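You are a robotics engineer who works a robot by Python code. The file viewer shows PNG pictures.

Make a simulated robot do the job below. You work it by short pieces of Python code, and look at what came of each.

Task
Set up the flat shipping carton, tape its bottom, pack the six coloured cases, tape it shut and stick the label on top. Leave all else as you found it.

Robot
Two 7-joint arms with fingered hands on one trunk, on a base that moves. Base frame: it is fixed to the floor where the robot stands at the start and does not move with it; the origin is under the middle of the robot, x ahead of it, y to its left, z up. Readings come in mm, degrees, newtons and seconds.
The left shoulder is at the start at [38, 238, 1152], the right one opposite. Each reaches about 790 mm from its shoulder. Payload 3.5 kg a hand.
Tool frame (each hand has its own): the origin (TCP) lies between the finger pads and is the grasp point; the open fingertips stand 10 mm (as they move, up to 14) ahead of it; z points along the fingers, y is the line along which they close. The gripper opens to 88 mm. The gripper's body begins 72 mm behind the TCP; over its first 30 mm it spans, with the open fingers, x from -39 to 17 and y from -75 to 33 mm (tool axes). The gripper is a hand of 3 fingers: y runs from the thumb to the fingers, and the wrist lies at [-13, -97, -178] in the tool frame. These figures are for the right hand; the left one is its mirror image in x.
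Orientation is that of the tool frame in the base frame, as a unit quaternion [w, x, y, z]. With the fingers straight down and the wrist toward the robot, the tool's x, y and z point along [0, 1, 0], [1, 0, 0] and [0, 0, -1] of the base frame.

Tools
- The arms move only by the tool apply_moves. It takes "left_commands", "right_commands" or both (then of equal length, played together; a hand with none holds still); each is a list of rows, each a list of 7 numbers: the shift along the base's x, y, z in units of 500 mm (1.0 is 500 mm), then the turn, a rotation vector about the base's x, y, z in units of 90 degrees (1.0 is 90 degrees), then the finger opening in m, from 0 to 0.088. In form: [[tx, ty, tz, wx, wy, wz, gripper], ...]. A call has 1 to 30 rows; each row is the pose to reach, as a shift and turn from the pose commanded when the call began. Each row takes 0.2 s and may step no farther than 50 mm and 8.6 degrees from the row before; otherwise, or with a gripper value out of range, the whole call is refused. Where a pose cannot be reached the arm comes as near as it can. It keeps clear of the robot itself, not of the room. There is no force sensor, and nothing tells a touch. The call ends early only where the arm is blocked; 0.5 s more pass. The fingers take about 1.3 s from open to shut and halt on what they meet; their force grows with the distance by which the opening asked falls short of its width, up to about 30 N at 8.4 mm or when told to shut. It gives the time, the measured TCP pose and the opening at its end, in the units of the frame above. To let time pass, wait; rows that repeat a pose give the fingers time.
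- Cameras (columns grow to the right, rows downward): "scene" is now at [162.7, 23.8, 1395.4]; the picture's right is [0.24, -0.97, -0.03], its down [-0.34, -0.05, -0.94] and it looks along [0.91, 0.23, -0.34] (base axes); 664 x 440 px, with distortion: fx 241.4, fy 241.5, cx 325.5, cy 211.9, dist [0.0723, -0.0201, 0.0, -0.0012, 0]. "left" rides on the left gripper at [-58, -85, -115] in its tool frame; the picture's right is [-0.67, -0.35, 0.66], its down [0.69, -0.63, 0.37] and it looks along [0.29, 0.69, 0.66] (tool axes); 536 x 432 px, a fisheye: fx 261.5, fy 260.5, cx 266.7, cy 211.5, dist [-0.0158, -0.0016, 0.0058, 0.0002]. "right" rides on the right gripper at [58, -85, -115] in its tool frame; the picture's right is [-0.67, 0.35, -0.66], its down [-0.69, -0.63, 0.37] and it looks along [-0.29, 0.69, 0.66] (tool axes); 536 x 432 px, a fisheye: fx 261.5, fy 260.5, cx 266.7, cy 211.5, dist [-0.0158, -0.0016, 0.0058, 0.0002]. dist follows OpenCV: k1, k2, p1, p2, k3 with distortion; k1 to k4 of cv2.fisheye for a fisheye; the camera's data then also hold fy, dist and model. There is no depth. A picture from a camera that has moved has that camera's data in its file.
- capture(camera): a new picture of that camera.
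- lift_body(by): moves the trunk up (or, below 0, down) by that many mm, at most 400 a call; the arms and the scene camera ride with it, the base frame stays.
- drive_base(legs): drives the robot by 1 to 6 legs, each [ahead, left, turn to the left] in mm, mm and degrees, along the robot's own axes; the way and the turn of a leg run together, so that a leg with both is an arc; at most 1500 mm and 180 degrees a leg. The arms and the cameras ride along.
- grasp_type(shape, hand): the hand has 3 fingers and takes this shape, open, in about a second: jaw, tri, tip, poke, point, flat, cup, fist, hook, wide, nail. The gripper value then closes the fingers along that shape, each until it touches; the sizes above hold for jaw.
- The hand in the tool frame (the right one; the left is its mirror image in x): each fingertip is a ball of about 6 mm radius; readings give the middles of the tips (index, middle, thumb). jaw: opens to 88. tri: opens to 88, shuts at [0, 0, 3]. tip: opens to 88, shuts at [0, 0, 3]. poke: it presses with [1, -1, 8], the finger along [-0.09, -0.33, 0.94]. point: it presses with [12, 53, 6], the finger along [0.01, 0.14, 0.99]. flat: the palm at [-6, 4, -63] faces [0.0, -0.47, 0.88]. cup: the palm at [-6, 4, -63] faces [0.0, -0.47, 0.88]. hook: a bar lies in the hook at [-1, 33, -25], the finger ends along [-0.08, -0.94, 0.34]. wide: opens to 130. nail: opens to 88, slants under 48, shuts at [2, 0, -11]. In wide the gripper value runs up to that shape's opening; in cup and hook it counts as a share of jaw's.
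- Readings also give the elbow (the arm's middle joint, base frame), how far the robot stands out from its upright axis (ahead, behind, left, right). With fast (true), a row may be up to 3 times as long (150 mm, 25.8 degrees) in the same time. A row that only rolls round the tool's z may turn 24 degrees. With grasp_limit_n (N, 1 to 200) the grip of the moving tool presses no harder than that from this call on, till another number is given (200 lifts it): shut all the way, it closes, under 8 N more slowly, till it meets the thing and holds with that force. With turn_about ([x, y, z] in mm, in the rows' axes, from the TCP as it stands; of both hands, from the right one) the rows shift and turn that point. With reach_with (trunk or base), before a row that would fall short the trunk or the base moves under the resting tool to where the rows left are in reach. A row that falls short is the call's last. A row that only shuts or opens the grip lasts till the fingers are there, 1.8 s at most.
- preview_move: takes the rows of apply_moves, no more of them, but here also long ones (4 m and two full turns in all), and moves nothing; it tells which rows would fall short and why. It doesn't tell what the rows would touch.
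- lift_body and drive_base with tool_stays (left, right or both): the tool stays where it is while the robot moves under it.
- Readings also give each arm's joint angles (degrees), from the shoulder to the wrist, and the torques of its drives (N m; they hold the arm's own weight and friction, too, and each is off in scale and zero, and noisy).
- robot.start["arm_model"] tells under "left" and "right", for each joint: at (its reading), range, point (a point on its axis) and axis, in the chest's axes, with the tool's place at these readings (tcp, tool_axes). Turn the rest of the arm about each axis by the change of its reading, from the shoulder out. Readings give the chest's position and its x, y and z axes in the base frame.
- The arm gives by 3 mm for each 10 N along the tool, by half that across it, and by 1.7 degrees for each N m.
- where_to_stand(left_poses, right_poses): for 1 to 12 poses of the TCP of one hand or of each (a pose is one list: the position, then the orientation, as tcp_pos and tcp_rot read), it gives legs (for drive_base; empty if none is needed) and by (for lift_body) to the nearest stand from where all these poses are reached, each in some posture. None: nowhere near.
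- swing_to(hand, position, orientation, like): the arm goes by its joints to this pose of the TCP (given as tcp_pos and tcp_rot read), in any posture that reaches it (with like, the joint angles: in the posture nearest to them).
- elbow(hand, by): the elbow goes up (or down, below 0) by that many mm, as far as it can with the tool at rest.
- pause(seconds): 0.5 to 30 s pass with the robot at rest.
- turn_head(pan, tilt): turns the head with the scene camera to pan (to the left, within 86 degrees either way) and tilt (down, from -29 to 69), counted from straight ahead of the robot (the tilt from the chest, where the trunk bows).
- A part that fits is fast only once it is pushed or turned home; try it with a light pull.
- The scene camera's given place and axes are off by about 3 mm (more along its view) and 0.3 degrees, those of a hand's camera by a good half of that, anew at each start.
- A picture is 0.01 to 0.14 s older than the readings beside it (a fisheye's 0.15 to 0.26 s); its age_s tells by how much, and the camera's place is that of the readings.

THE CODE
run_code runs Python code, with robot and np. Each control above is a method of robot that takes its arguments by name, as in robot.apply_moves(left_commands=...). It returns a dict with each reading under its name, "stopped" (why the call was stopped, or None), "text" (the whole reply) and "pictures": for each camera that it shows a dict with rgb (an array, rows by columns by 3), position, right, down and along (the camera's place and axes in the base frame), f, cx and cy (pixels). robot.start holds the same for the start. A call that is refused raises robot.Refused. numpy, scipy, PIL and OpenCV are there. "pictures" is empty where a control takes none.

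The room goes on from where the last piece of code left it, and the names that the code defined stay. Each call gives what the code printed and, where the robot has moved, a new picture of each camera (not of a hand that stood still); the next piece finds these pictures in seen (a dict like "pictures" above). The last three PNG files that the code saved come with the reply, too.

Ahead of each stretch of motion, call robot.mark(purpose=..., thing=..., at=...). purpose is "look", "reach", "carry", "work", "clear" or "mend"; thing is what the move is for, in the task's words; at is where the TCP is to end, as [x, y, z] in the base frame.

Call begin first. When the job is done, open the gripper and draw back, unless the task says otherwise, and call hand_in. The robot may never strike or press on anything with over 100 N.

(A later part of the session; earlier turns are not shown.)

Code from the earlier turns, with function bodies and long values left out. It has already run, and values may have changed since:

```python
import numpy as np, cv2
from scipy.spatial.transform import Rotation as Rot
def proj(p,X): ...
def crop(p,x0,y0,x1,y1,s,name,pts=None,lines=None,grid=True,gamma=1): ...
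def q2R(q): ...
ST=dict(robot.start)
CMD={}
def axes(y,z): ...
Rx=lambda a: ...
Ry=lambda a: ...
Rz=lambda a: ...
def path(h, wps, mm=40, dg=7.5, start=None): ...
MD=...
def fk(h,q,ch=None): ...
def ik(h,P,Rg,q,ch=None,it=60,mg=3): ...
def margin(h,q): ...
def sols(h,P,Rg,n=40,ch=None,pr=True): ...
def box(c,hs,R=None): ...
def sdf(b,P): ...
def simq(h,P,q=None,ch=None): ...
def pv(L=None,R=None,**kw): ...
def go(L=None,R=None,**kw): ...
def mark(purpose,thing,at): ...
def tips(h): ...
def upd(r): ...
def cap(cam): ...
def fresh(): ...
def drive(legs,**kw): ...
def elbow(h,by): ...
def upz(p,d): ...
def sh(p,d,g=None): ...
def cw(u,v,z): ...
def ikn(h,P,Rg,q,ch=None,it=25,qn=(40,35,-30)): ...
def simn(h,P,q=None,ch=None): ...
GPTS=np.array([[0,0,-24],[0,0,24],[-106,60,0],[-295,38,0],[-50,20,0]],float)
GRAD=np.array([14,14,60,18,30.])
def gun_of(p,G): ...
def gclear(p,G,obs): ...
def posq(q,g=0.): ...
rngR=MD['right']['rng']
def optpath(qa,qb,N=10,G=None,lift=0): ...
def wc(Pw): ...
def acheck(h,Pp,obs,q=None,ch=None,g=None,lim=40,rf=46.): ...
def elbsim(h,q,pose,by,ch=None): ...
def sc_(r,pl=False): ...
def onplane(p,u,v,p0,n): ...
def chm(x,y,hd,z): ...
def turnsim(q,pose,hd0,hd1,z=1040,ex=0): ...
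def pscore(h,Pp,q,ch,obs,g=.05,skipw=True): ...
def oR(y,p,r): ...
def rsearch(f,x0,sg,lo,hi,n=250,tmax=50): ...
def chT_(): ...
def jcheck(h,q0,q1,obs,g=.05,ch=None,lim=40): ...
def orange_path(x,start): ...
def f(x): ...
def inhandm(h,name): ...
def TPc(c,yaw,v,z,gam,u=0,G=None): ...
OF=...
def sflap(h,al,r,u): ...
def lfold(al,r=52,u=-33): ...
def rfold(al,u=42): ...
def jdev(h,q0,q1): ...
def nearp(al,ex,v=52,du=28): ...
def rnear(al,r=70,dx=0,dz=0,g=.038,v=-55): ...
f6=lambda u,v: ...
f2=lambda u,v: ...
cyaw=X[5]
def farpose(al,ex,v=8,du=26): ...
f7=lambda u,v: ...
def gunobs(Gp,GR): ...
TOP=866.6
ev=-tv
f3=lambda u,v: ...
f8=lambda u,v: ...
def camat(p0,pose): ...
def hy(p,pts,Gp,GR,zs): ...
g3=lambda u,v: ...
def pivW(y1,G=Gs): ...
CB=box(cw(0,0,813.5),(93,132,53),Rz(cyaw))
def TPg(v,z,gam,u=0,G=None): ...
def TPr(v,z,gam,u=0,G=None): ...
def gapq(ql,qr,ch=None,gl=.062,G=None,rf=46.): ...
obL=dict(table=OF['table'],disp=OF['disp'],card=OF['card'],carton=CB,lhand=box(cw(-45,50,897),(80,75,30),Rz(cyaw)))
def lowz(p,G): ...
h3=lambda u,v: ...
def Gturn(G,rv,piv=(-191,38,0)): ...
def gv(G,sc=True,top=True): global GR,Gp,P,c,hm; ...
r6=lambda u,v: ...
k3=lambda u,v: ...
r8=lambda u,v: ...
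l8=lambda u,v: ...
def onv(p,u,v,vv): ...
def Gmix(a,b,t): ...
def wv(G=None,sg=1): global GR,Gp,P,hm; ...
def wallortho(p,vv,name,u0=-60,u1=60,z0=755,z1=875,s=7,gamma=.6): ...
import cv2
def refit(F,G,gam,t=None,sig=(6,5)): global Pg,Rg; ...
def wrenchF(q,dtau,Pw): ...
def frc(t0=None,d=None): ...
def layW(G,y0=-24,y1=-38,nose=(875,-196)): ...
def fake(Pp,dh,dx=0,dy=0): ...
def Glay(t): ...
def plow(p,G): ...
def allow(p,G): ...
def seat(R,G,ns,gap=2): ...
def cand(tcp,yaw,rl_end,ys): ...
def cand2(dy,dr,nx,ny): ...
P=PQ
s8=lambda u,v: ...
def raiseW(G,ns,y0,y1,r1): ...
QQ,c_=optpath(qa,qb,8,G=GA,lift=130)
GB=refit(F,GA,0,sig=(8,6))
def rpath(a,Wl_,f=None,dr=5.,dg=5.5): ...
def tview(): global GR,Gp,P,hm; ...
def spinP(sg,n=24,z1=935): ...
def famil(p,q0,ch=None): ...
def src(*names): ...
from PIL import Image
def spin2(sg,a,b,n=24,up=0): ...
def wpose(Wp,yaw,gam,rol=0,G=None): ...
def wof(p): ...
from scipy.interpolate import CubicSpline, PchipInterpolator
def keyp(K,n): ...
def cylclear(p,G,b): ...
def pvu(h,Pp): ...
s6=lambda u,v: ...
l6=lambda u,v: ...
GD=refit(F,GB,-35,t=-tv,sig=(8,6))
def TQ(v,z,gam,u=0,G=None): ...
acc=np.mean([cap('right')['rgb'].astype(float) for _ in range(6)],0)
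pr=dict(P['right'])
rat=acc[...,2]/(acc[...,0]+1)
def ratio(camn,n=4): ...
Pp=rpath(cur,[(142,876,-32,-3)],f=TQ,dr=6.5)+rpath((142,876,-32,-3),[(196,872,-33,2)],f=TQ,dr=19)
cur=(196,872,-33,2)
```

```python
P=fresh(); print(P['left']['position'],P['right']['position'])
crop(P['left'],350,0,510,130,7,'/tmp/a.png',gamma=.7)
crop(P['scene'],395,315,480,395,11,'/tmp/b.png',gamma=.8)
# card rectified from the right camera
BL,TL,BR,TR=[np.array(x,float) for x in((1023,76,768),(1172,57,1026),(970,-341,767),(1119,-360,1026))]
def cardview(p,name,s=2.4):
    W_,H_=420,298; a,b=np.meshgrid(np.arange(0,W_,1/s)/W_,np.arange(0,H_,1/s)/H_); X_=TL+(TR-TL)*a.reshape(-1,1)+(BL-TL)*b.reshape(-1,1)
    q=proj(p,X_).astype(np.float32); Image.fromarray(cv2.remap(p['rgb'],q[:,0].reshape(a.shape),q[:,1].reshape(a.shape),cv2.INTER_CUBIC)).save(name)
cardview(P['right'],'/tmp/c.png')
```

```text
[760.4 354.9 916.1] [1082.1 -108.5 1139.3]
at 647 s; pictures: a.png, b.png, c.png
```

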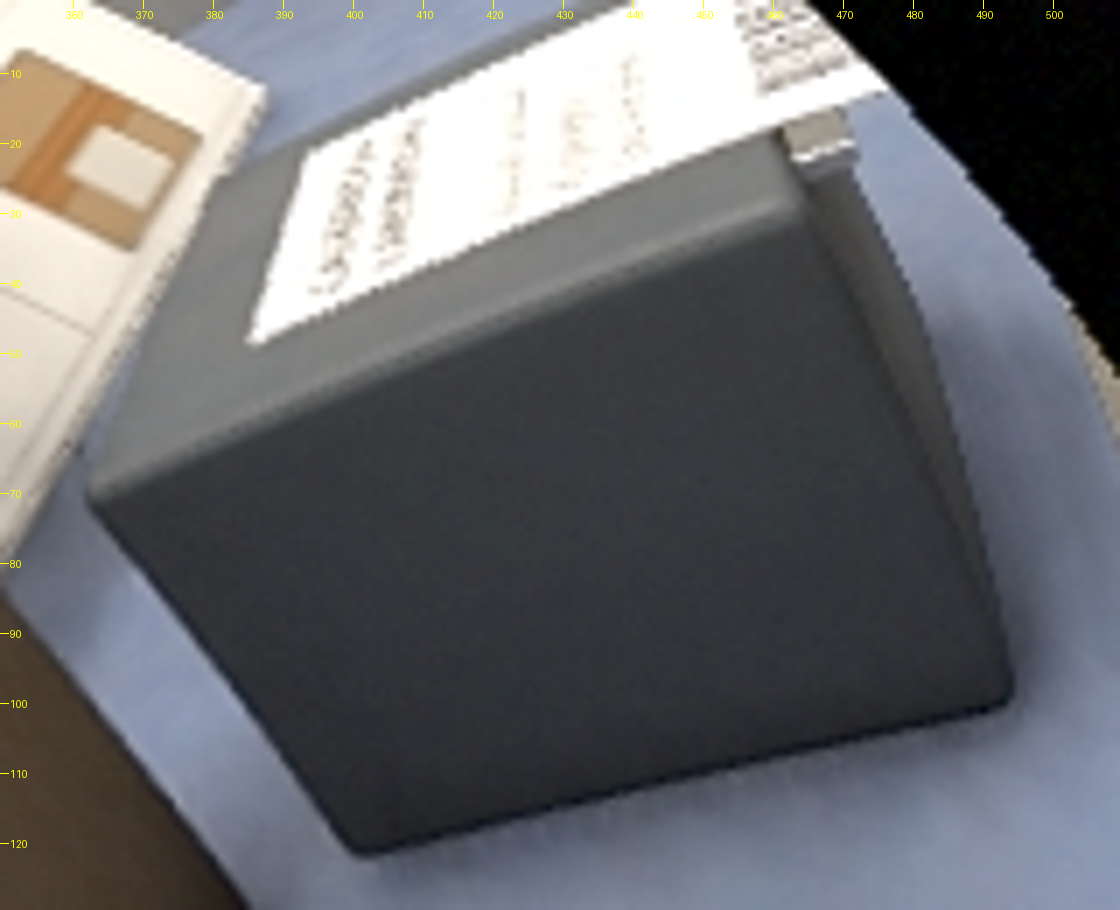

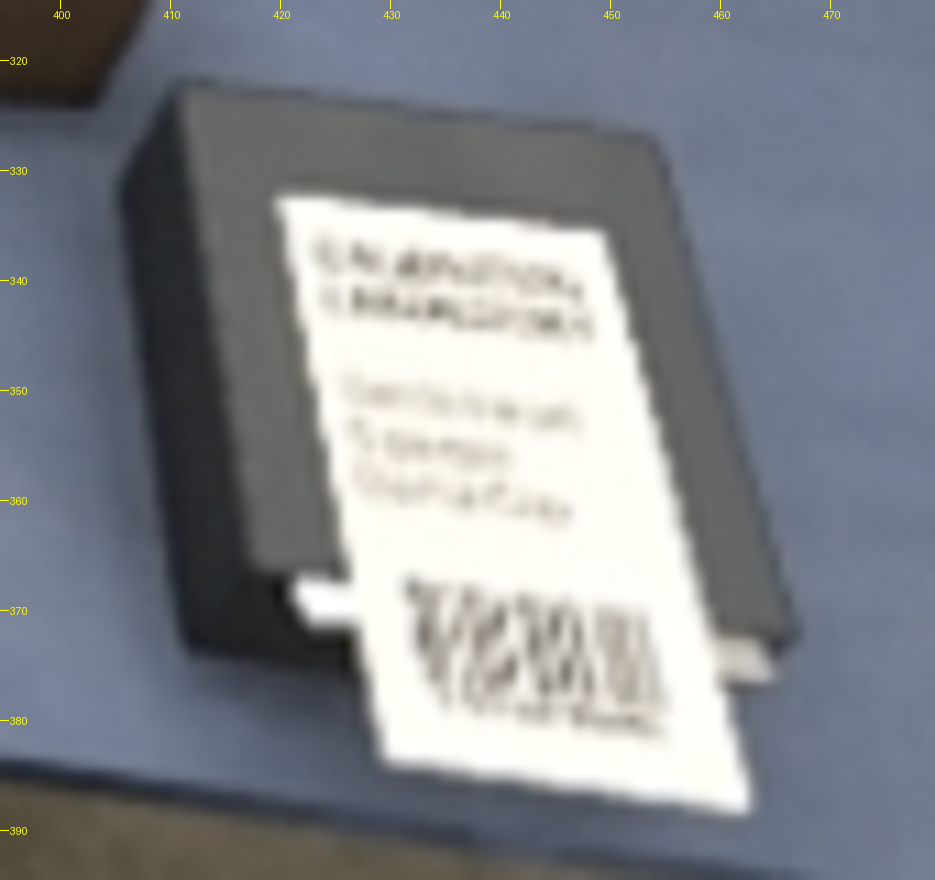

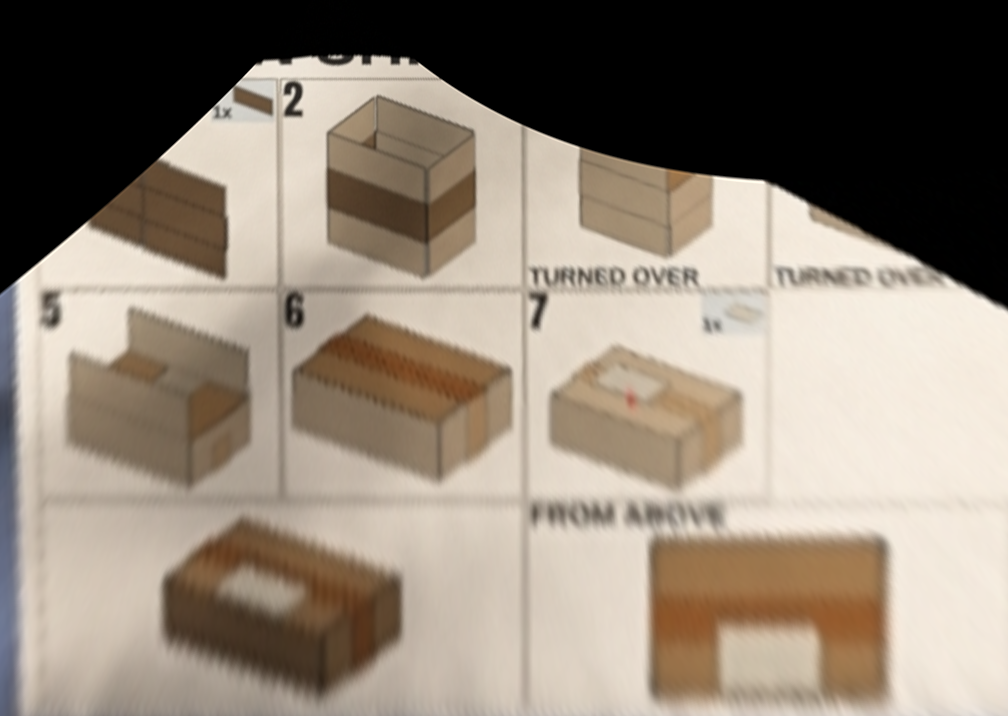

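```python
def labR(psi,tilt=0,ax=None): 
    t=np.radians(psi); return axes([0,0,-1],[np.cos(t),np.sin(t),0])
print(labR(-55).as_matrix().round(2))
pA=[np.array([756,111,836.]),labR(-55),0.]
pB=[cw(-73,-44,889),Rz(cyaw)*Ry(20)*labR(35),0.]
for b_ in((470,74,0),(440,74,0)):
  for z in(1170,1260,1340):
    ch=chm(*b_,z); print(b_,z)
    S=sols('left',pA[0],pA[1],n=30,ch=ch,pr=False)
    Pp=path('left',[upz(pA,30),[np.array([830,190,930.]),labR(-10),0.],upz(pB,25),pB],start=pA)
    for q in sorted(S,key=lambda q:-margin('left',q))[:4]:
        Q,E=simn('left',Pp,q,ch); print('   ',q.round(),round(margin('left',q)),fk('left',q,ch)[2][3].round(),'->',Q[-1].round(),E.max().round(3),round(min(margin('left',x) for x in Q)))
print(MD['left']['rng'],ST['left_joint angles'])
```

```text
[[-0.8  0.   0.6]
 [-0.6 -0.  -0.8]
 [ 0.  -1.  -0. ]]
(470, 74, 0) 1170
    [  18.   52.  -70.  137.    8.  -50. -126.] 7 [588. 529. 966.] -> [  18.  -17.  -19.  109.   -2. -133.  -96.] 0.179 2
    [-35. -19. -15. 134.  56. -90. 135.] 4 [361. 198. 931.] -> [  40.  -21.   24.  118.  -56. -114.  170.] 1.375 2
    [ 19.  52. -71. 137. 160.  50.  29.] 4 [592. 530. 968.] -> [ 18. -17. -19. 109.  80. 132. -14.] 0.187 2
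    [  88.   27. -144.  135.   -6.  -90.  -28.] 3 [ 831.  350. 1126.] -> [  23.   -5.  -26.  109.   24. -152.  -72.] 0.195 2
(470, 74, 0) 1260
    [   8.   44.  -66.  116.    3.  -31. -140.] 28 [ 538.  500. 1024.] -> [  16.   -5.  -27.   94.    5. -121.  -84.] 0.0 13
    [-13.  28. -41. 115.  38. -38. 167.] 5 [433. 437. 991.] -> [  31.  -21.   31.  109.  -57. -100.  170.] 1.504 2
    [-32. -19.  -7. 114.  58. -77. 119.] 4 [ 369.  205. 1006.] -> [  31.  -21.   31.  109.  -57. -100.  170.] 1.504 2
    [  -3.   37.  -53.  115.   21.  -32. -168.] 4 [ 485.  478. 1006.] -> [  16.   -5.  -26.   94.    5. -121.  -84.] 0.0 13
(470, 74, 0) 1340
    [ 26.  39. -94.  95. -41. -30. -79.] 49 [ 619.  471. 1115.] -> [  17.   -1.  -32.   77.    3. -106.  -78.] 0.0 20
    [  31.   38. -102.   95.  120.   35.   92.] 44 [ 642.  464. 1124.] -> [ 18.  -0. -34.  77. 118. 107.  36.] 0.0 23
    [-14.  20. -38.  94.  55. -28. 137.] 35 [ 430.  397. 1056.] -> [ 29. -21.  42. 102. -61. -85. 170.] 1.618 2
    [  43.   34. -118.   95.  -39.  -48.  -52.] 29 [ 693.  436. 1146.] -> [  18.    1.  -35.   77.    7. -107.  -76.] 0.0 22
(440, 74, 0) 1170
    [-19.   7. -23. 131.  51. -74. 160.] 12 [374. 336. 886.] -> [  47.  -21.   33.  117.  -57. -111.  170.] 1.37 2
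    [  81.   41. -132.  133.  -12.  -71.  -47.] 11 [ 779.  423. 1117.] -> [  29.   -3.  -24.  103.   27. -149.  -72.] 0.092 2
    [  15.   49.  -61.  133.   19.  -48. -139.] 11 [549. 520. 954.] -> [  25.  -14.  -17.  103.    4. -134.  -92.] 0.066 2
    [  63.   51. -113.  133.  -10.  -59.  -72.] 11 [ 724.  488. 1070.] -> [  26.   -9.  -20.  103.   14. -141.  -83.] 0.088 2
(440, 74, 0) 1260
    [  23.   46.  -79.  113.   -7.  -32. -116.] 31 [ 579.  504. 1050.] -> [  22.   -3.  -26.   88.   10. -121.  -81.] 0.0 17
    [ 39.  47. -98. 113. -21. -39. -87.] 31 [ 642.  495. 1083.] -> [  23.   -1.  -28.   88.   13. -122.  -79.] 0.0 16
    [  58.   40. -121.  113.  126.   54.   95.] 26 [ 715.  450. 1126.] -> [ 25.   3. -33.  88. 112. 126.  19.] 0.0 16
    [ 33.  47. -90. 113. 145.  36.  64.] 19 [ 618.  501. 1069.] -> [ 24.   1. -31.  88. 110. 124.  18.] 0.0 16
(440, 74, 0) 1340
    [ 20.  38. -82.  92. -32. -20. -99.] 52 [ 568.  468. 1103.] -> [  23.   -1.  -31.   69.    5. -103.  -78.] 0.0 20
    [  14.   36.  -74.   92.  -18.  -16. -122.] 50 [ 541.  466. 1091.] -> [  23.   -2.  -30.   69.    4. -102.  -79.] 0.0 19
    [  51.   30. -125.   91.  -38.  -49.  -42.] 22 [ 693.  413. 1164.] -> [  25.    2.  -37.   69.   12. -105.  -73.] 0.0 25
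    [ 18.  37. -79.  92. 143.  18.  64.] 21 [ 557.  468. 1098.] -> [ 23.  -1. -31.  69. 121. 103.  37.] 0.0 21
[[ -66.  170.]
 [ -23.  147.]
 [-147.  147.]
 [   2.  144.]
 [-164.  164.]
 [-164.  164.]
 [-172.  172.]] [32.6, 22.0, -81.0, 83.8, -9.3, -38.8, 83.2]
at 647 s; pictures: none, as the robot has not moved
```

```python
Gl=GB
BS=(470,74,2.5); dB=np.array([BS[0]-513.4,BS[1]-353.6,0]); chL=chm(*BS,1169); chH=chm(*BS,1338)
def parkW(G,ns,y0,y1,r1=0,pits=(55,44,33,22,12,5,0)):
    return [seat(Rz(y0+(y1-y0)*min(1,pit/40))*Ry(pit)*Rx(r1*min(1,pit/50))*G[1],G,ns,gap=1.) for pit in pits]
for ns,y0,y1 in(((856,-480),-31,-43),((870,-480),-24,-38),((885,-490),-18,-30)):
    W=parkW(GB,ns,y0,y1); q,e=ikn('right',W[0][0],W[0][1],QQ[0],chL)
    Pp=path('right',W[1:],start=W[0],mm=28,dg=6); Q,E=simq('right',Pp,q,chL); print(ns,y0,W[-1][0].round(),q.round(),E.max().round(3),round(min(margin('right',x) for x in Q))); print(Q[::2].round())
W=parkW(GB,(860,-480),-29,-43,pits=(72,))[0]; Hw=upz(W,40+169); Hn=sh(Hw,-dB)
qb,e=ikn('right',Hn[0],Hn[1],QQ[1]); qb,e=ikn('right',Hn[0],Hn[1],qb); print(Hn[0].round(),wof(Hn).round(),qb.round(),e)
```

```text
(856, -480) -31 [ 708. -340.  787.] [-37.  26.  34. 139.  50. -36.  33.] 0.0 5
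[[-40.  21.  30. 139.  45. -25.  24.]
 [-47.  20.  20. 133.  36.   3.   6.]
 [-49.  24.  10. 122.  22.  32.  -4.]
 [-45.  25.   5. 108.   7.  57. -10.]
 [-40.  24.   4.  93.  -6.  76. -15.]
 [-31.  24.   3.  76. -18.  98. -24.]]
(870, -480) -24 [ 706. -359.  787.] [-41.  35.  34. 134.  57. -27.  28.] 0.0 9
[[-43.  30.  30. 135.  52. -17.  19.]
 [-49.  32.  19. 130.  43.  11.   2.]
 [-50.  35.   8. 118.  25.  40.  -5.]
 [-45.  35.   3. 103.   8.  64.  -9.]
 [-38.  33.   1.  88.  -5.  83. -15.]
 [-29.  31.  -0.  69. -20. 106. -23.]]
(885, -490) -18 [ 709. -387.  787.] [-56.  60.  31. 125.  69.   3.  15.] 0.001 10
[[-56.  56.  26. 125.  62.  11.   9.]
 [-55.  53.  16. 121.  45.  32.   2.]
 [-51.  50.   6. 111.  25.  53.  -3.]
 [-43.  45.   0.  95.   8.  74.  -7.]
 [-35.  41.  -2.  80.  -6.  93. -13.]
 [-24.  37.  -4.  59. -23. 117. -23.]]
[ 887. -125. 1179.] [ 720. -135. 1295.] [-27.  54.  38. 126.  72. -63.  60.] 1.1923088632419701e-05
at 647 s; pictures: none, as the robot has not moved
```

```python
qa=np.array(ST['right_joint angles'],float)
obL['lhand']=box([850,370,920],(110,90,60))
def pen(q,G,first=False):
    p=posq(q); P_,R_=gun_of(p,G); Xg=R_.apply(GPTS)+P_; o=[]
    for n,b in obL.items():
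        d=(sdf(b,Xg)-GRAD).min(); m=dict(table=30,disp=50,card=40,carton=38,lhand=25)[n]; o.append(max(0,m-d)*1.)
    M=R_.as_matrix(); o.append(max(0,M[2,0]+0.8)*100); o.append(max(0,M[2,1]+0.03)*100); o.append(max(0,-M[2,1]-0.56)*100); o.append(max(0,abs(M[2,2])-0.33)*100)
    o+=list(np.maximum(0,14-np.minimum(q-rngR[:,0],rngR[:,1]-q))*3)
    return o
QB,c_=optpath(qa,qb,12,G=GB,lift=70); print(c_); print(QB.round())
for q in QB:
    p=posq(q); a_,R_=gun_of(p,GB); print(p[0].round(),a_.round(),R_.as_matrix()[2].round(2).tolist(),gclear(p,GB,obL))
```

```text
383.26035248842214
[[  54.   52.  -51.   52.  130. -141. -133.]
 [  42.   59.  -44.   55.  128. -140. -122.]
 [  31.   65.  -37.   59.  126. -137. -112.]
 [  22.   69.  -29.   64.  125. -133.  -99.]
 [  15.   71.  -21.   69.  123. -126.  -87.]
 [   8.   70.  -14.   75.  120. -119.  -73.]
 [   2.   68.   -7.   81.  117. -111.  -59.]
 [  -3.   67.   -0.   87.  113. -104.  -44.]
 [  -8.   65.    6.   94.  108.  -97.  -28.]
 [ -12.   63.   13.  101.  102.  -90.  -12.]
 [ -16.   61.   19.  108.   96.  -83.    5.]
 [ -20.   58.   25.  114.   88.  -76.   23.]
 [ -24.   56.   32.  120.   80.  -70.   42.]
 [ -27.   54.   38.  126.   72.  -63.   60.]]
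[1001.  -64. 1019.] [996.  87. 883.] [-0.81, -0.58, -0.05] {'table': 107, 'disp': 81, 'card': 30, 'carton': 47, 'lhand': 180}
[ 933. -148.  990.] [964. -19. 836.] [-0.88, -0.47, -0.01] {'table': 61, 'disp': 49, 'card': 39, 'carton': 145, 'lhand': 280}
[ 873. -203.  979.] [ 933. -107.  809.] [-0.93, -0.36, -0.04] {'table': 33, 'disp': 105, 'card': 44, 'carton': 226, 'lhand': 364}
[ 840. -231.  983.] [ 929. -176.  808.] [-0.94, -0.3, -0.15] {'table': 30, 'disp': 169, 'card': 42, 'carton': 291, 'lhand': 428}
[ 824. -235.  984.] [ 934. -223.  813.] [-0.92, -0.3, -0.26] {'table': 32, 'disp': 213, 'card': 41, 'carton': 334, 'lhand': 467}
[ 818. -218.  978.] [ 939. -247.  817.] [-0.88, -0.35, -0.32] {'table': 34, 'disp': 208, 'card': 42, 'carton': 332, 'lhand': 461}
[ 821. -195.  978.] [ 941. -261.  827.] [-0.84, -0.42, -0.33] {'table': 44, 'disp': 193, 'card': 43, 'carton': 317, 'lhand': 427}
[ 828. -173.  984.] [ 935. -273.  843.] [-0.81, -0.49, -0.31] {'table': 60, 'disp': 179, 'card': 49, 'carton': 301, 'lhand': 397}
[ 837. -153.  997.] [ 921. -280.  861.] [-0.8, -0.55, -0.24] {'table': 81, 'disp': 168, 'card': 64, 'carton': 286, 'lhand': 376}
[ 848. -137. 1018.] [ 903. -278.  881.] [-0.81, -0.57, -0.14] {'table': 103, 'disp': 160, 'card': 85, 'carton': 272, 'lhand': 367}
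[ 861. -127. 1045.] [ 887. -269.  901.] [-0.84, -0.54, -0.0] {'table': 126, 'disp': 159, 'card': 109, 'carton': 263, 'lhand': 372}
[ 873. -122. 1081.] [ 880. -251.  923.] [-0.89, -0.43, 0.13] {'table': 145, 'disp': 170, 'card': 129, 'carton': 261, 'lhand': 370}
[ 883. -122. 1126.] [ 885. -227.  951.] [-0.94, -0.25, 0.25] {'table': 170, 'disp': 195, 'card': 144, 'carton': 272, 'lhand': 364}
[ 887. -125. 1179.] [ 903. -200.  990.] [-0.95, -0.0, 0.31] {'table': 208, 'disp': 237, 'card': 154, 'carton': 298, 'lhand': 368}
at 647 s; pictures: none, as the robot has not moved
```

```python
w0=wof(CMD['right']); print(w0.round()); wH=wof(Hn)
pe=wpose(wH,-43-cyaw,0,-18); print(np.degrees((pe[1]*Hn[1].inv()).magnitude()))
K=[[*w0,181.2,-33,0],[1005,-75,1232,160,-32,5],[915,-100,1252,116,-30,8],[835,-118,1268,62,-26,4],[768,-130,1283,6,-16,-7],[*wH,-43-cyaw,0,-18]]
Pr=keyp(K,36); print(max(np.degrees((b_[1]*a_[1].inv()).magnitude()) for a_,b_ in zip([CMD['right']]+Pr,Pr)),max(np.linalg.norm(b_[0]-a_[0]) for a_,b_ in zip([CMD['right']]+Pr,Pr)))
Q=acheck('right',Pr,{**OF,'carton':CB},lim=120); print(Q[::5].round()); print({k:min(gclear(p,GB,obL)[k] for p in Pr) for k in obL}); print(pvu('right',Pr))
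print([gun_of(p,GB)[0].round().tolist() for p in Pr[::5]])
# left
Lpre=[np.array([756,111,836.])+labR(-55).apply([0,0,-105])+[0,0,45]-dB,labR(-50),.05]
ql=np.array(ST['left_joint angles'],float); L1=sh(CMD['left'],[-25,15,45]); q1,e=ik('left',L1[0],L1[1],ql)
q2,e=ikn('left',Lpre[0],Lpre[1],[20,38,-85,95,-30,-25,-90]); print(Lpre[0].round(),q1.round(),q2.round(),e)
def posl(q,g): p,R,_,_=fk('left',np.array(q,float)); return [p,Rot.from_matrix(R),g]
Pl=path('left',[upz(CMD['left'],14)+[8],L1+[22]])+[posl(q1+(q2-q1)*t,.062) for t in np.linspace(0,1,27)[1:-1]]+[Lpre[:2]+[.062]]
print(max(np.degrees((b_[1]*a_[1].inv()).magnitude()) for a_,b_ in zip([CMD['left']]+Pl,Pl)),len(Pl)); print(np.array([p[0] for p in Pl[::3]]).round())
Ql=acheck('left',Pl[3:],{**OF,'carton':CB},lim=120,g=.088); print(pvu('left',Pl))
```

```text
[1067.  -45. 1207.]
1.1421039828897288e-14
8.20802350099012 18.07681894786684
right n 36 err 0.002 margin 3 qend [  65.  128. -100.  129.  159.   19.  -36.] elb [ 490. -158. 1464.] {'card': (119, 'cam', 0)}
[[  54.   54.  -54.   53.  133. -143. -127.]
 [  49.   65.  -53.   70.  138. -134. -113.]
 [  41.   77.  -50.   86.  140. -118.  -94.]
 [  31.   90.  -47.  100.  141.  -94.  -73.]
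 [  23.  102.  -46.  111.  144.  -66.  -55.]
 [  17.  115.  -49.  118.  155.  -34.  -48.]
 [  47.  122.  -83.  125.  161.   -7.  -42.]
 [  65.  128. -100.  129.  159.   19.  -36.]]
{'table': 103, 'disp': 71, 'card': 40, 'carton': 61, 'lhand': 194}
every row is in reach
right fingertips at the last pose, as now bent (base frame): [[899.0, -126.0, 1184.0], [901.0, -143.0, 1180.0], [871.0, -115.0, 1173.0]]
[[987.0, 72.0, 879.0], [997.0, 57.0, 891.0], [1004.0, 19.0, 901.0], [986.0, -48.0, 910.0], [938.0, -104.0, 919.0], [894.0, -126.0, 931.0], [889.0, -148.0, 953.0], [903.0, -200.0, 990.0]]
[739. 477. 881.] [ 33.  29. -81.  99.  -1. -48.  82.] [  7.  56. -80. 112. -43. -24. -93.] 1.9406447701484328e-05
7.330673524843657 30
[[886. 331. 834.]
 [861. 346. 872.]
 [855. 374. 862.]
 [849. 401. 856.]
 [843. 424. 855.]
 [834. 442. 857.]
 [823. 457. 861.]
 [807. 466. 867.]
 [786. 472. 873.]
 [759. 475. 879.]]
left n 27 err 0.001 margin 3 qend [  56.   36. -144.  111.  -33.  -76.  -31.] elb [ 753.  729. 1197.] {'table': (57, 'index', 21), 'carton': (5, 'mid', 2)}
every row is in reach
left fingertips at the last pose, as now bent (base frame): [[742.0, 497.0, 804.0], [727.0, 479.0, 795.0], [756.0, 527.0, 846.0]]
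at 647 s; pictures: scene
```

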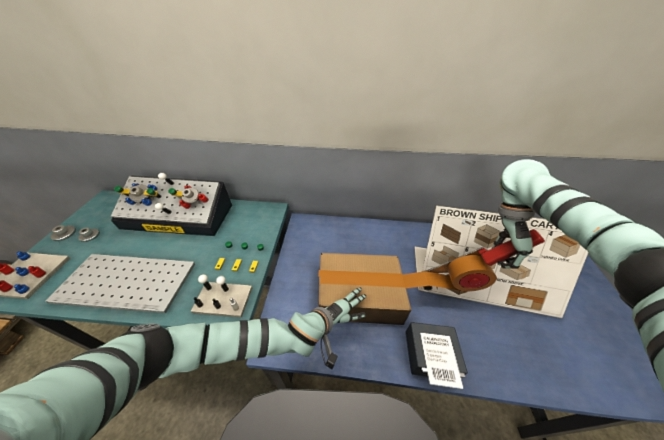

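```python
Q,E=simn('right',Pr); print(E.max().round(3)); print(Q[::5].round(),fk('right',Q[-1])[2][3].round())
q2=np.array([20,45,-88,105,-35,-25,-90.]); q2,e=ik('left',Lpre[0],Lpre[1],q2)
ts=np.linspace(0,1,29)[1:]
Pl0=path('left',[upz(CMD['left'],14)+[8],L1+[22]])
f=PchipInterpolator([0,.25,.6,1],[L1[0],[820,385,905],[772,445,905],Lpre[0]])
Pl=Pl0+[[f(t),posl(q1+(q2-q1)*t,0)[1],.062] for t in ts]; Pl[-1]=Lpre[:2]+[.062]
Ql,E=simn('left',Pl); print(len(Pl),E.max().round(3),Ql[::5].round(),Ql[-1].round())
print(max(np.degrees((b_[1]*a_[1].inv()).magnitude()) for a_,b_ in zip([CMD['left']]+Pl,Pl)))
loc=q2R(ST['left_tcp_rot']).inv().apply(tips('left')-ST['left_tcp_pos'])
print([int(sdf(CB,p[0]+p[1].apply(loc)).min()-6) for p in Pl]); print([int((p[0]+p[1].apply(loc))[:,2].min()-766) for p in Pl[::3]])
print([(p[0]+p[1].apply([-58,-85,-115])).round().tolist() for p in Pl[::4]])
print(pvu('left',Pl))
```

```text
0.002
[[  55.   54.  -56.   53.  134. -141. -128.]
 [  52.   66.  -60.   70.  139. -129. -116.]
 [  43.   78.  -53.   86.  141. -116.  -95.]
 [  27.   88.  -42.  100.  140.  -97.  -71.]
 [   7.   99.  -28.  110.  141.  -71.  -50.]
 [   1.  116.  -34.  118.  160.  -33.  -52.]
 [  49.  122.  -85.  125.  156.   -7.  -37.]
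 [  22.  130.  -66.  129.  132.   27.   -2.]] [ 531. -138. 1511.]
32 0.0 [[ 31.  22. -79.  84.  -6. -39.  78.]
 [ 24.  30. -72. 104.   2. -49.  56.]
 [ 19.  35. -74. 115.  -2. -53.  25.]
 [ 13.  41. -75. 119. -10. -49.  -6.]
 [  8.  47. -76. 120. -19. -41. -38.]
 [  4.  51. -75. 118. -28. -32. -68.]
 [  3.  54. -75. 113. -38. -23. -95.]] [   4.   55.  -75.  112.  -40.  -21. -100.]
6.749198753261161
[-3, 3, 18, 34, 41, 48, 54, 61, 67, 73, 79, 85, 92, 100, 108, 116, 125, 133, 141, 148, 154, 160, 165, 168, 170, 172, 174, 175, 176, 176, 176, 175]
[102, 140, 148, 144, 128, 112, 99, 83, 66, 51, 34]
[[761.0, 356.0, 921.0], [727.0, 380.0, 960.0], [696.0, 419.0, 961.0], [678.0, 467.0, 948.0], [671.0, 519.0, 940.0], [676.0, 561.0, 942.0], [687.0, 589.0, 950.0], [701.0, 602.0, 959.0]]
every row is in reach
left fingertips at the last pose, as now bent (base frame): [[742.0, 497.0, 804.0], [727.0, 479.0, 795.0], [756.0, 527.0, 846.0]]
at 647 s; pictures: scene
```

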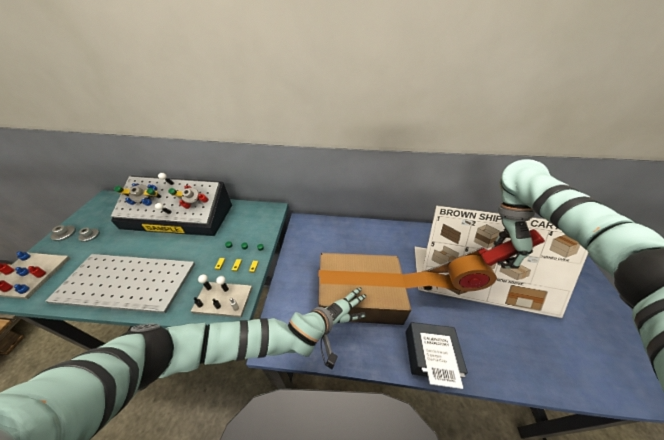

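```python
def pen(q,G,first=False):
    p=posq(q); P_,R_=gun_of(p,G); Xg=R_.apply(GPTS)+P_; o=[]
    for n,b in obL.items():
        d=(sdf(b,Xg)-GRAD).min(); m=dict(table=75,disp=55,card=45,carton=38,lhand=25)[n]; o.append(max(0,m-d)*1.)
    M=R_.as_matrix(); o.append(max(0,M[2,0]+0.8)*100); o.append(max(0,M[2,1]+0.03)*100); o.append(max(0,-M[2,1]-0.56)*100); o.append(max(0,abs(M[2,2])-0.3)*100)
    o+=list(np.maximum(0,14-np.minimum(q-rngR[:,0],rngR[:,1]-q))*3)
    return o
Hw=upz(seat(Rz(-43)*Ry(74)*Rz(6)*GB[1],GB,(850,-480),gap=1.),165); Hn=sh(Hw,-dB)
qb,e=ik('right',Hn[0],Hn[1],[-30,46,35,120,68,-58,55]); print(qb.round(),e,gun_of(Hn,GB)[0].round(),gun_of(Hn,GB)[1].as_matrix()[2].round(2).tolist())
QB,c_=optpath(qa,qb,12,G=GB,lift=90); print(c_)
cs=CubicSpline(np.arange(len(QB)),QB); tt=np.linspace(0,len(QB)-1,400); PP_=[posq(q) for q in cs(tt)]
d0=CMD['right'][0]-PP_[0][0]; dR=(CMD['right'][1]*PP_[0][1].inv()).as_rotvec()
PP_=[[p[0]+d0*max(0,1-i/120),Rot.from_rotvec(dR*max(0,1-i/120))*p[1],0.] for i,p in enumerate(PP_)]
L_=np.r_[0,np.cumsum([max(np.degrees((b_[1]*a_[1].inv()).magnitude())/7.2,np.linalg.norm(b_[0]-a_[0])/26) for a_,b_ in zip(PP_,PP_[1:])])]; n=int(np.ceil(L_[-1])); Pr=[PP_[np.abs(L_-x).argmin()] for x in np.linspace(0,L_[-1],n+1)[1:]]
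Q,E=simn('right',Pr); print(n,E.max().round(3)); print(Q[::4].round(),Q[-1].round(),fk('right',Q[-1])[2][3].round())
for p in Pr[::4]: a_,R_=gun_of(p,GB); print(p[0].round(),a_.round(),R_.as_matrix()[2].round(2).tolist(),gclear(p,GB,obL),cylclear(p,GB,OF['card']))
acheck('right',Pr,{**OF,'carton':CB},lim=120); print(pvu('right',Pr))
```

```text
[-33.  49.  38. 120.  80. -51.  43.] 0.000271363638066271 [ 893. -200.  945.] [-0.96, 0.1, 0.28]
401.53191938126685
34 0.002
[[  52.   56.  -54.   56.  131. -138. -131.]
 [  42.   73.  -53.   90.  132. -116. -104.]
 [  32.   79.  -46.  103.  129. -100.  -81.]
 [  22.   83.  -38.  109.  125.  -86.  -61.]
 [  12.   87.  -31.  112.  120.  -69.  -43.]
 [   1.   94.  -25.  115.  116.  -49.  -28.]
 [ -13.  104.  -20.  116.  117.  -22.  -17.]
 [  87.  116. -129.  120.  157.   -1.  -52.]
 [  94.  128. -135.  121.  119.    9.   -4.]] [  90.  130. -132.  121.  112.   14.    6.] [ 470. -165. 1424.]
[ 982.  -76. 1012.] [980.  73. 872.] [-0.83, -0.56, -0.03] {'table': 97, 'disp': 62, 'card': 41, 'carton': 60, 'lhand': 194} 52
[ 913.  -46. 1024.] [989.  79. 882.] [-0.83, -0.54, -0.16] {'table': 104, 'disp': 57, 'card': 54, 'carton': 46, 'lhand': 177} 62
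[ 876.  -26. 1030.] [1007.   47.  892.] [-0.81, -0.55, -0.2] {'table': 113, 'disp': 55, 'card': 45, 'carton': 70, 'lhand': 202} 53
[ 855.  -17. 1030.] [1005.  -12.  893.] [-0.81, -0.56, -0.17] {'table': 114, 'disp': 55, 'card': 49, 'carton': 124, 'lhand': 242} 58
[ 847.  -16. 1032.] [983. -74. 892.] [-0.82, -0.55, -0.11] {'table': 114, 'disp': 61, 'card': 59, 'carton': 138, 'lhand': 254} 81
[ 850.  -23. 1039.] [ 948. -123.  891.] [-0.86, -0.52, -0.02] {'table': 116, 'disp': 71, 'card': 76, 'carton': 151, 'lhand': 266} 114
[ 859.  -43. 1054.] [ 913. -155.  893.] [-0.9, -0.42, 0.09] {'table': 116, 'disp': 90, 'card': 98, 'carton': 171, 'lhand': 282} 148
[ 868.  -79. 1081.] [ 891. -176.  903.] [-0.95, -0.25, 0.2] {'table': 124, 'disp': 127, 'card': 119, 'carton': 205, 'lhand': 309} 153
[ 869. -130. 1125.] [ 890. -195.  934.] [-0.96, 0.02, 0.27] {'table': 152, 'disp': 191, 'card': 136, 'carton': 265, 'lhand': 355} 156
right n 34 err 0.002 margin 3 qend [ 107.  137. -141.  120.  161.    5.  -45.] elb [ 445. -162. 1385.] {'card': (116, 'cam', 0)}
every row is in reach
right fingertips at the last pose, as now bent (base frame): [[878.0, -145.0, 1145.0], [881.0, -162.0, 1139.0], [851.0, -134.0, 1134.0]]
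at 647 s; pictures: scene
```

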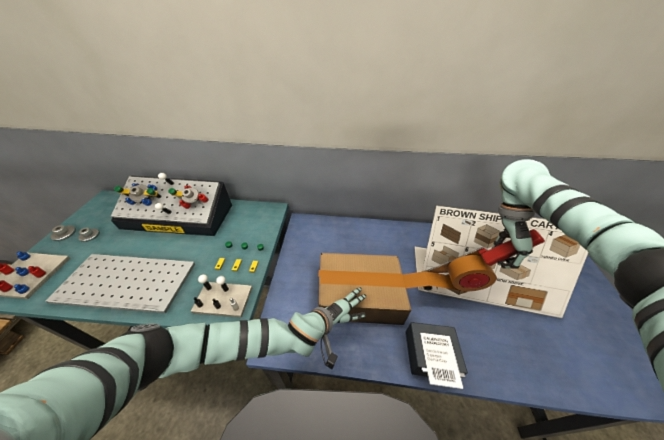

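```python
print(QB.round())
for k in(17,21):
  Q,E=simn('right',Pr[:k]); print(k,Q[-1].round(),fk('right',Q[-1])[2][3].round())
  for by in(-120,-180,-230):
    q=elbsim('right',Q[-1],Pr[k-1],by); Q2,E2=simq('right',Pr[k:],q); Q3,_=simn('right',Pr[k:],q); print('  ',by,q.round(),fk('right',q)[2][3].round(),'->',Q2[-1].round(),fk('right',Q2[-1])[2][3].round(),Q3[-1].round())
    acheck('right',Pr[k:],{**OF,'carton':CB},q,lim=120)
```

```text
[[  54.   52.  -51.   52.  130. -141. -133.]
 [  47.   57.  -46.   62.  133. -144. -123.]
 [  41.   60.  -40.   72.  134. -145. -113.]
 [  35.   61.  -34.   81.  134. -143. -101.]
 [  29.   62.  -28.   90.  134. -139.  -88.]
 [  22.   63.  -21.   98.  132. -134.  -75.]
 [  15.   63.  -15.  104.  129. -127.  -60.]
 [   8.   62.   -8.  108.  124. -118.  -45.]
 [   1.   60.   -1.  111.  117. -109.  -30.]
 [  -6.   58.    7.  114.  110.  -98.  -14.]
 [ -13.   56.   15.  116.  102.  -87.    0.]
 [ -19.   54.   22.  117.   95.  -75.   15.]
 [ -26.   51.   30.  119.   87.  -63.   29.]
 [ -33.   49.   38.  120.   80.  -51.   43.]]
17 [ 12.  87. -31. 112. 120. -69. -43.] [ 601. -185. 1317.]
   -120 [  -0.   62.   -1.  112.  116. -104.  -28.] [ 575. -153. 1195.] -> [-24.  39.  43. 121.  83. -65.  40.] [ 445.  -92. 1131.] [-33.  49.  38. 120.  80. -49.  43.]
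right n 17 err 0.002 margin 23 qend [-24.  39.  43. 121.  83. -65.  40.] elb [ 445.  -92. 1131.] {}
   -180 [   1.   47.    9.  112.  118. -127.  -19.] [ 579. -111. 1137.] -> [ -9.  25.  52. 121.  85. -89.  37.] [ 508.  -36. 1076.] [-30.  46.  39. 120.  81. -55.  42.]
right n 17 err 0.002 margin 23 qend [ -9.  25.  52. 121.  85. -89.  37.] elb [ 508.  -36. 1076.] {}
   -230 [   6.   30.   20.  112.  134. -165.    3.] [ 600.  -45. 1087.] -> [  19.    9.   74.  122.   89. -129.   35.] [ 650.   47. 1065.] [-28.  43.  40. 121.  82. -59.  41.]
right n 17 err 0.001 margin 3 qend [  19.    9.   74.  122.   89. -129.   35.] elb [ 650.   47. 1065.] {}
21 [  1.  94. -25. 115. 116. -49. -28.] [ 577. -189. 1345.]
   -120 [ -9.  67.   3. 114. 109. -83. -14.] [ 543. -168. 1221.] -> [-30.  46.  39. 120.  81. -55.  42.] [ 426. -115. 1167.] [-33.  50.  38. 120.  80. -49.  43.]
right n 13 err 0.0 margin 24 qend [-30.  46.  39. 120.  81. -55.  42.] elb [ 426. -115. 1167.] {}
   -180 [  -7.   54.   11.  114.  108. -100.   -9.] [ 543. -137. 1165.] -> [-19.  34.  45. 121.  84. -73.  39.] [ 462.  -74. 1110.] [-30.  45.  40. 120.  81. -56.  42.]
right n 13 err 0.002 margin 23 qend [-19.  34.  45. 121.  84. -73.  39.] elb [ 462.  -74. 1110.] {}
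   -230 [  -3.   40.   19.  114.  110. -121.   -3.] [ 557.  -88. 1112.] -> [ -6.  22.  54. 122.  86. -94.  37.] [ 523.  -26. 1069.] [-26.  41.  41. 121.  82. -62.  41.]
right n 13 err 0.002 margin 22 qend [ -6.  22.  54. 122.  86. -94.  37.] elb [ 523.  -26. 1069.] {}
at 647 s; pictures: none, as the robot has not moved
```

```python
mark('carry','tape gun',Hw[0])
r=go(L=Pl[:19],R=Pr[:19]); print(ST['right_fingertips'])
P=fresh(); crop(P['right'],150,200,420,432,4,'/tmp/a.png',gamma=.6)
```

```text
left pos [780.5 435.6 904.6] err [ 1.3 -1.  -0.4] [ 0.4 -0.2  0.6] w 45.3 q [  50.9   37.3 -121.5  119.4  -15.7  -75.8   30.6] elbow [ 737.2  738.4 1180.9]
right pos [ 846.4  -17.8 1036.6] err [-0.8  0.   1.8] [ 0.1 -0.2  0.2] w 23.5 q [ 13.7  94.7 -38.5 114.3 120.6 -52.8 -40. ] elbow [ 593.9 -182.7 1356.3]
base [513.4, 353.7, 2.5] chest [488.7, 350.2, 1340.7] t 651.6
[[5.2, 12.1, 2.5], [-6.2, 20.7, 1.9], [2.6, -18.8, 0.7]]
at 652 s; pictures: scene, right, left, a.png
```

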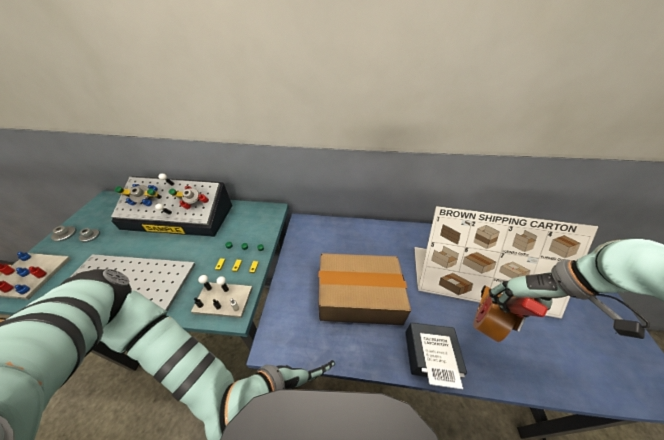

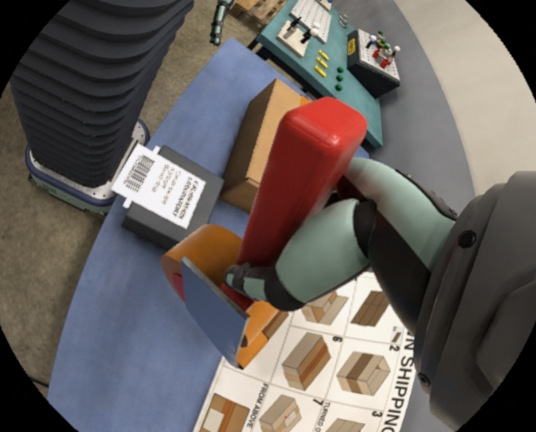

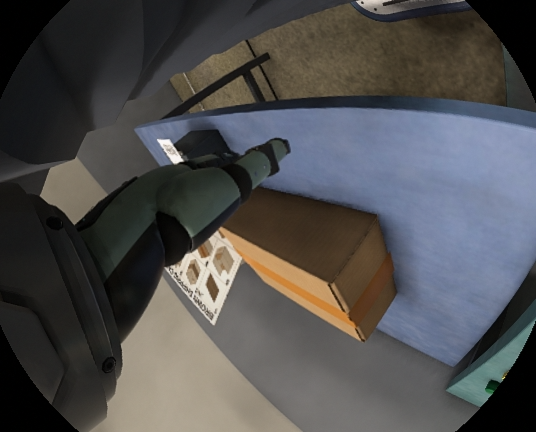

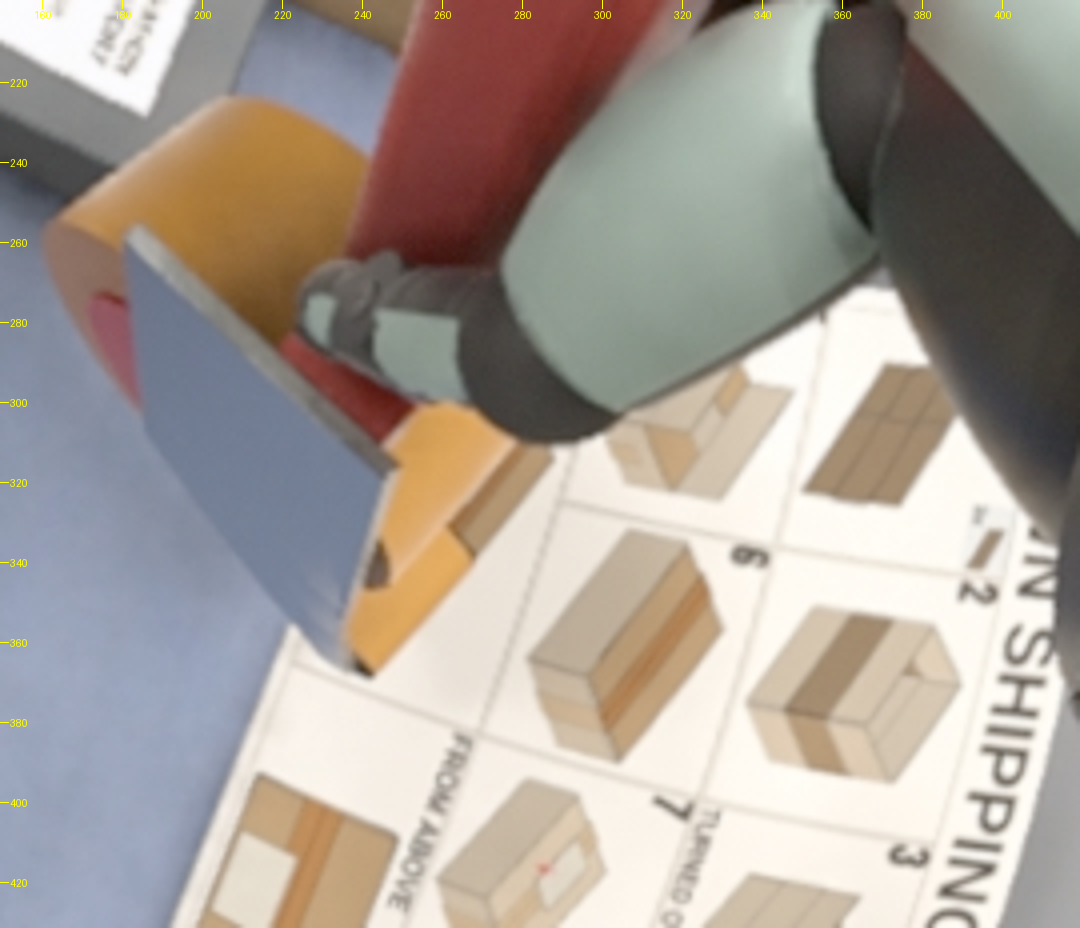

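```python
r=elbow('right',-150)
r=upd(robot.grasp_type(shape='jaw',hand='left')); CMD['left'][2]=.088
Pl2=[[p[0],p[1],g] for p,g in zip(Pl[19:],np.linspace(.085,.04,len(Pl)-19))]
Ql,E=simq('left',Pl2); print(Ql[::4].round(),Ql[-1].round(),E.max()); Q,E=simq('right',Pr[19:]); print(Q[::4].round(),E.max())
print(pv(L=Pl2,R=Pr[19:]))
```

```text
right pos [ 846.3  -16.9 1035.3] err [-0.9  0.9  0.5] [-0.  -0.1  0.1] w 23.5 q [ -5.1  63.9   1.8 113.1 112.2 -93.9 -22.1] elbow [ 556.3 -157.  1209.3]
base [513.4, 353.6, 2.5] chest [487.9, 350.9, 1341.6] t 653.0
[[  52.   37. -125.  119.  -18.  -76.   28.]
 [  56.   35. -136.  118.  -21.  -81.   13.]
 [  58.   32. -144.  114.  -24.  -83.   -5.]
 [  56.   35. -144.  110.  -33.  -76.  -31.]] [  56.   35. -144.  110.  -33.  -76.  -31.] 0.0013698024773864054
[[ -6.  63.   3. 113. 110. -91. -18.]
 [-14.  60.  13. 115. 102. -80.  -0.]
 [-21.  54.  23. 117.  93. -71.  17.]
 [-26.  46.  34. 119.  85. -64.  33.]] 0.0019117182238208043
every row is in reach
left fingertips at the last pose, as now bent (base frame): [[745.0, 477.0, 829.0], [735.0, 467.0, 829.0], [744.0, 478.0, 927.0]]
right fingertips at the last pose, as now bent (base frame): [[878.0, -145.0, 1145.0], [883.0, -158.0, 1142.0], [851.0, -133.0, 1135.0]]
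at 654 s; pictures: scene, left
```

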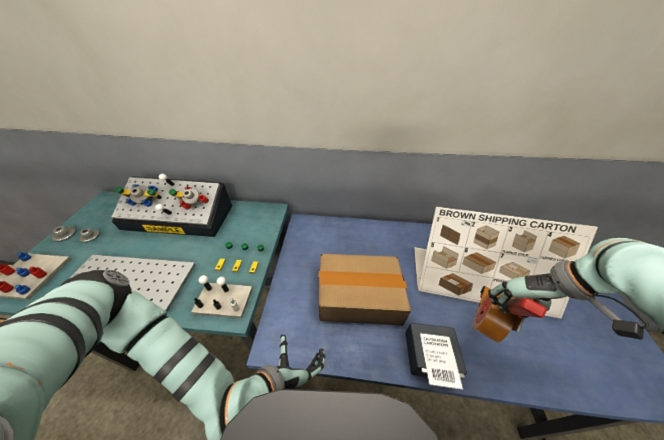

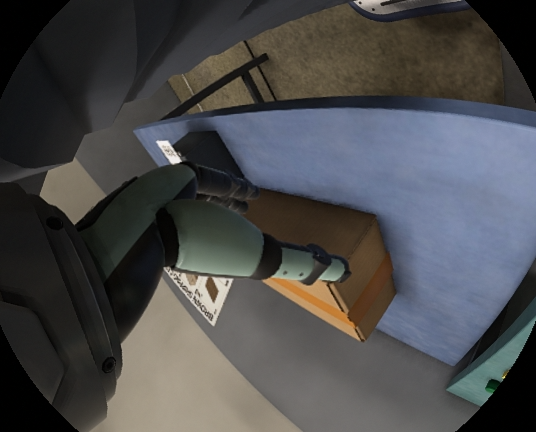

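```python
mark('reach','label',[756,111,836])
r=go(L=Pl2,R=Pr[19:]); print(ST['right_fingertips'])
if not r['stopped']:
    gl_=CMD['left'][2]; r=drive([[-55,-278,0]]); CMD['left'][2]=gl_; CMD['right'][2]=0.
P=fresh(); print(ST['right_fingertips'],ST['left_fingertips'])
```

```text
left pos [740.  474.8 880.1] err [ 0.8 -1.8 -0.9] [-0.4 -0.5  0. ] w 40.5 q [  44.3   46.2 -127.9  111.   -42.9  -60.9  -46.7] elbow [ 699.7  781.9 1185.9]
right pos [ 865.4 -143.5 1139.4] err [-1.   0.6  0.1] [-0.3  0.3  0.1] w 22.5 q [-27.   41.8  41.4 120.4  82.5 -60.7  40.1] elbow [ 437.6  -98.2 1150.9]
base [513.4, 353.6, 2.5] chest [488.2, 351.0, 1341.3] t 657.5
[[5.6, 11.3, 1.6], [-11.6, 19.8, 2.1], [0.5, -17.5, 1.7]]
left pos [694.2 190.8 879.2] err [0. 0. 0.] [0. 0. 0.] w 40.3 q [  44.4   46.1 -127.9  110.9  -42.8  -60.9  -46.6] elbow [ 657.5  501.2 1183.6]
right pos [ 820.  -427.  1139.7] err [0. 0. 0.] [0. 0. 0.] w 22.5 q [-27.   41.9  41.4 120.4  82.5 -60.7  40.1] elbow [ 390.9 -382.4 1150.6]
base [474.2, 73.3, 2.3] chest [441.9, 68.5, 1341.3] t 660.0
took 2.5
[[5.6, 11.3, 1.6], [-9.3, 21.1, 1.0], [-1.3, -17.6, 0.6]] [[-5.0, 25.2, 4.9], [8.2, 25.5, 2.9], [-0.1, -25.7, 2.2]]
at 660 s; pictures: scene, right, left
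```

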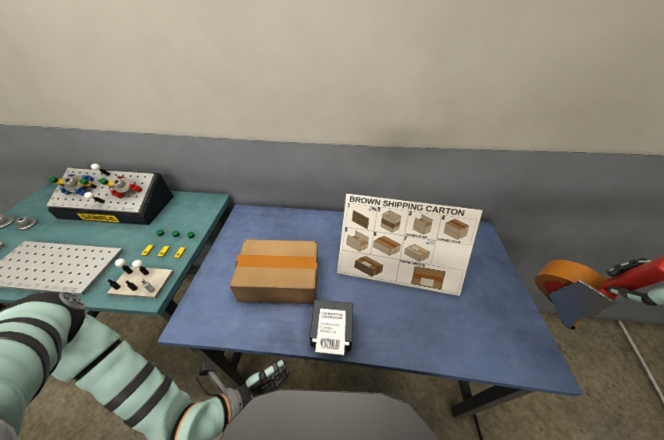

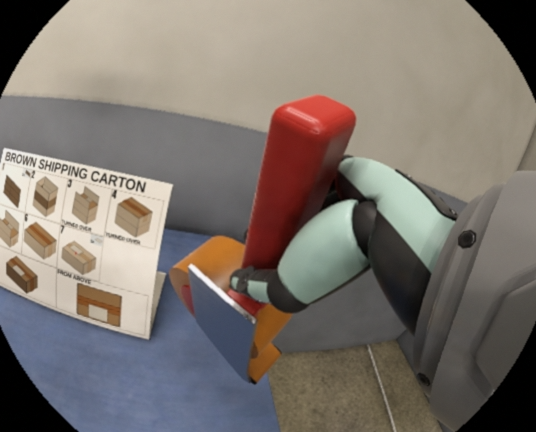

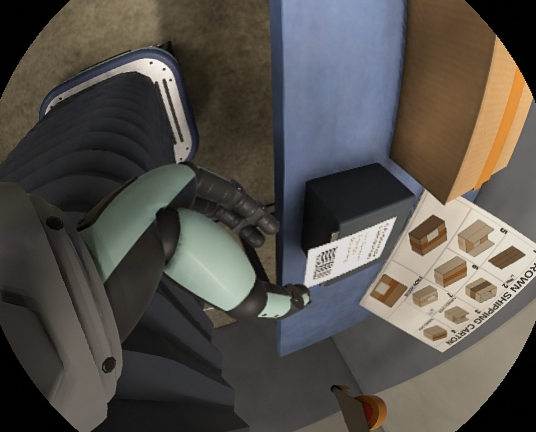

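```python
LB=np.array([[744,123,836],[742,46,836],[856,44,838],[858,120,837],[744,123,836]],float)
crop(P['left'],285,195,415,305,8,'/tmp/a.png',gamma=.9)
crop(P['scene'],300,292,365,362,14,'/tmp/b.png',gamma=.9)
crop(P['scene'],220,228,330,312,9,'/tmp/c.png',gamma=.9,lines=[[cw(u,v,TOP) for u,v in((-93,131.5),(93,131.5),(93,-131.5),(-93,-131.5),(-93,131.5))]])
print(proj(P['left'],LB[:4]).round(1),proj(P['scene'],LB[:4]).round(1)); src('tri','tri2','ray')
```

```text
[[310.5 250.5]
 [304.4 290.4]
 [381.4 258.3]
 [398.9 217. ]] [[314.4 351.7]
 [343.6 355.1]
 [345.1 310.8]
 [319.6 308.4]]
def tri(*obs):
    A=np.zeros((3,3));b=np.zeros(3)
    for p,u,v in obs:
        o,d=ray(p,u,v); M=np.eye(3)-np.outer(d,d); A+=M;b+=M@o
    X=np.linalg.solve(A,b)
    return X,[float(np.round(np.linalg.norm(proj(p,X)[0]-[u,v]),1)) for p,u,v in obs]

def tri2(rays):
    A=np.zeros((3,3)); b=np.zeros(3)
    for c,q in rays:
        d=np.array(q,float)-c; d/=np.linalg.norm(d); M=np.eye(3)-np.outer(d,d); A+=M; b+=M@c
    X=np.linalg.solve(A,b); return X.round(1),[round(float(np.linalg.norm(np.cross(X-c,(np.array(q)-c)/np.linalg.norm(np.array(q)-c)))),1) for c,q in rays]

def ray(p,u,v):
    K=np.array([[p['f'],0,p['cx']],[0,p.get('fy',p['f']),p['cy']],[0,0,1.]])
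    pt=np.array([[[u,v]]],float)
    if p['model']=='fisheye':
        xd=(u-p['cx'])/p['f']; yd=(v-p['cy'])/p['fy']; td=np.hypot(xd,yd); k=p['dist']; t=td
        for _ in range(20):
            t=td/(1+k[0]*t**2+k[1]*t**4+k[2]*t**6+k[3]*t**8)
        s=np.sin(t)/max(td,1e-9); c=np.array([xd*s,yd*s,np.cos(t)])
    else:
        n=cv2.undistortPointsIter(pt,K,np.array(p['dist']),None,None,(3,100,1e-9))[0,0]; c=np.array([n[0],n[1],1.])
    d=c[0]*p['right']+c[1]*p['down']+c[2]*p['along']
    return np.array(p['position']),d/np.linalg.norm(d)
at 660 s; pictures: a.png, b.png, c.png
```

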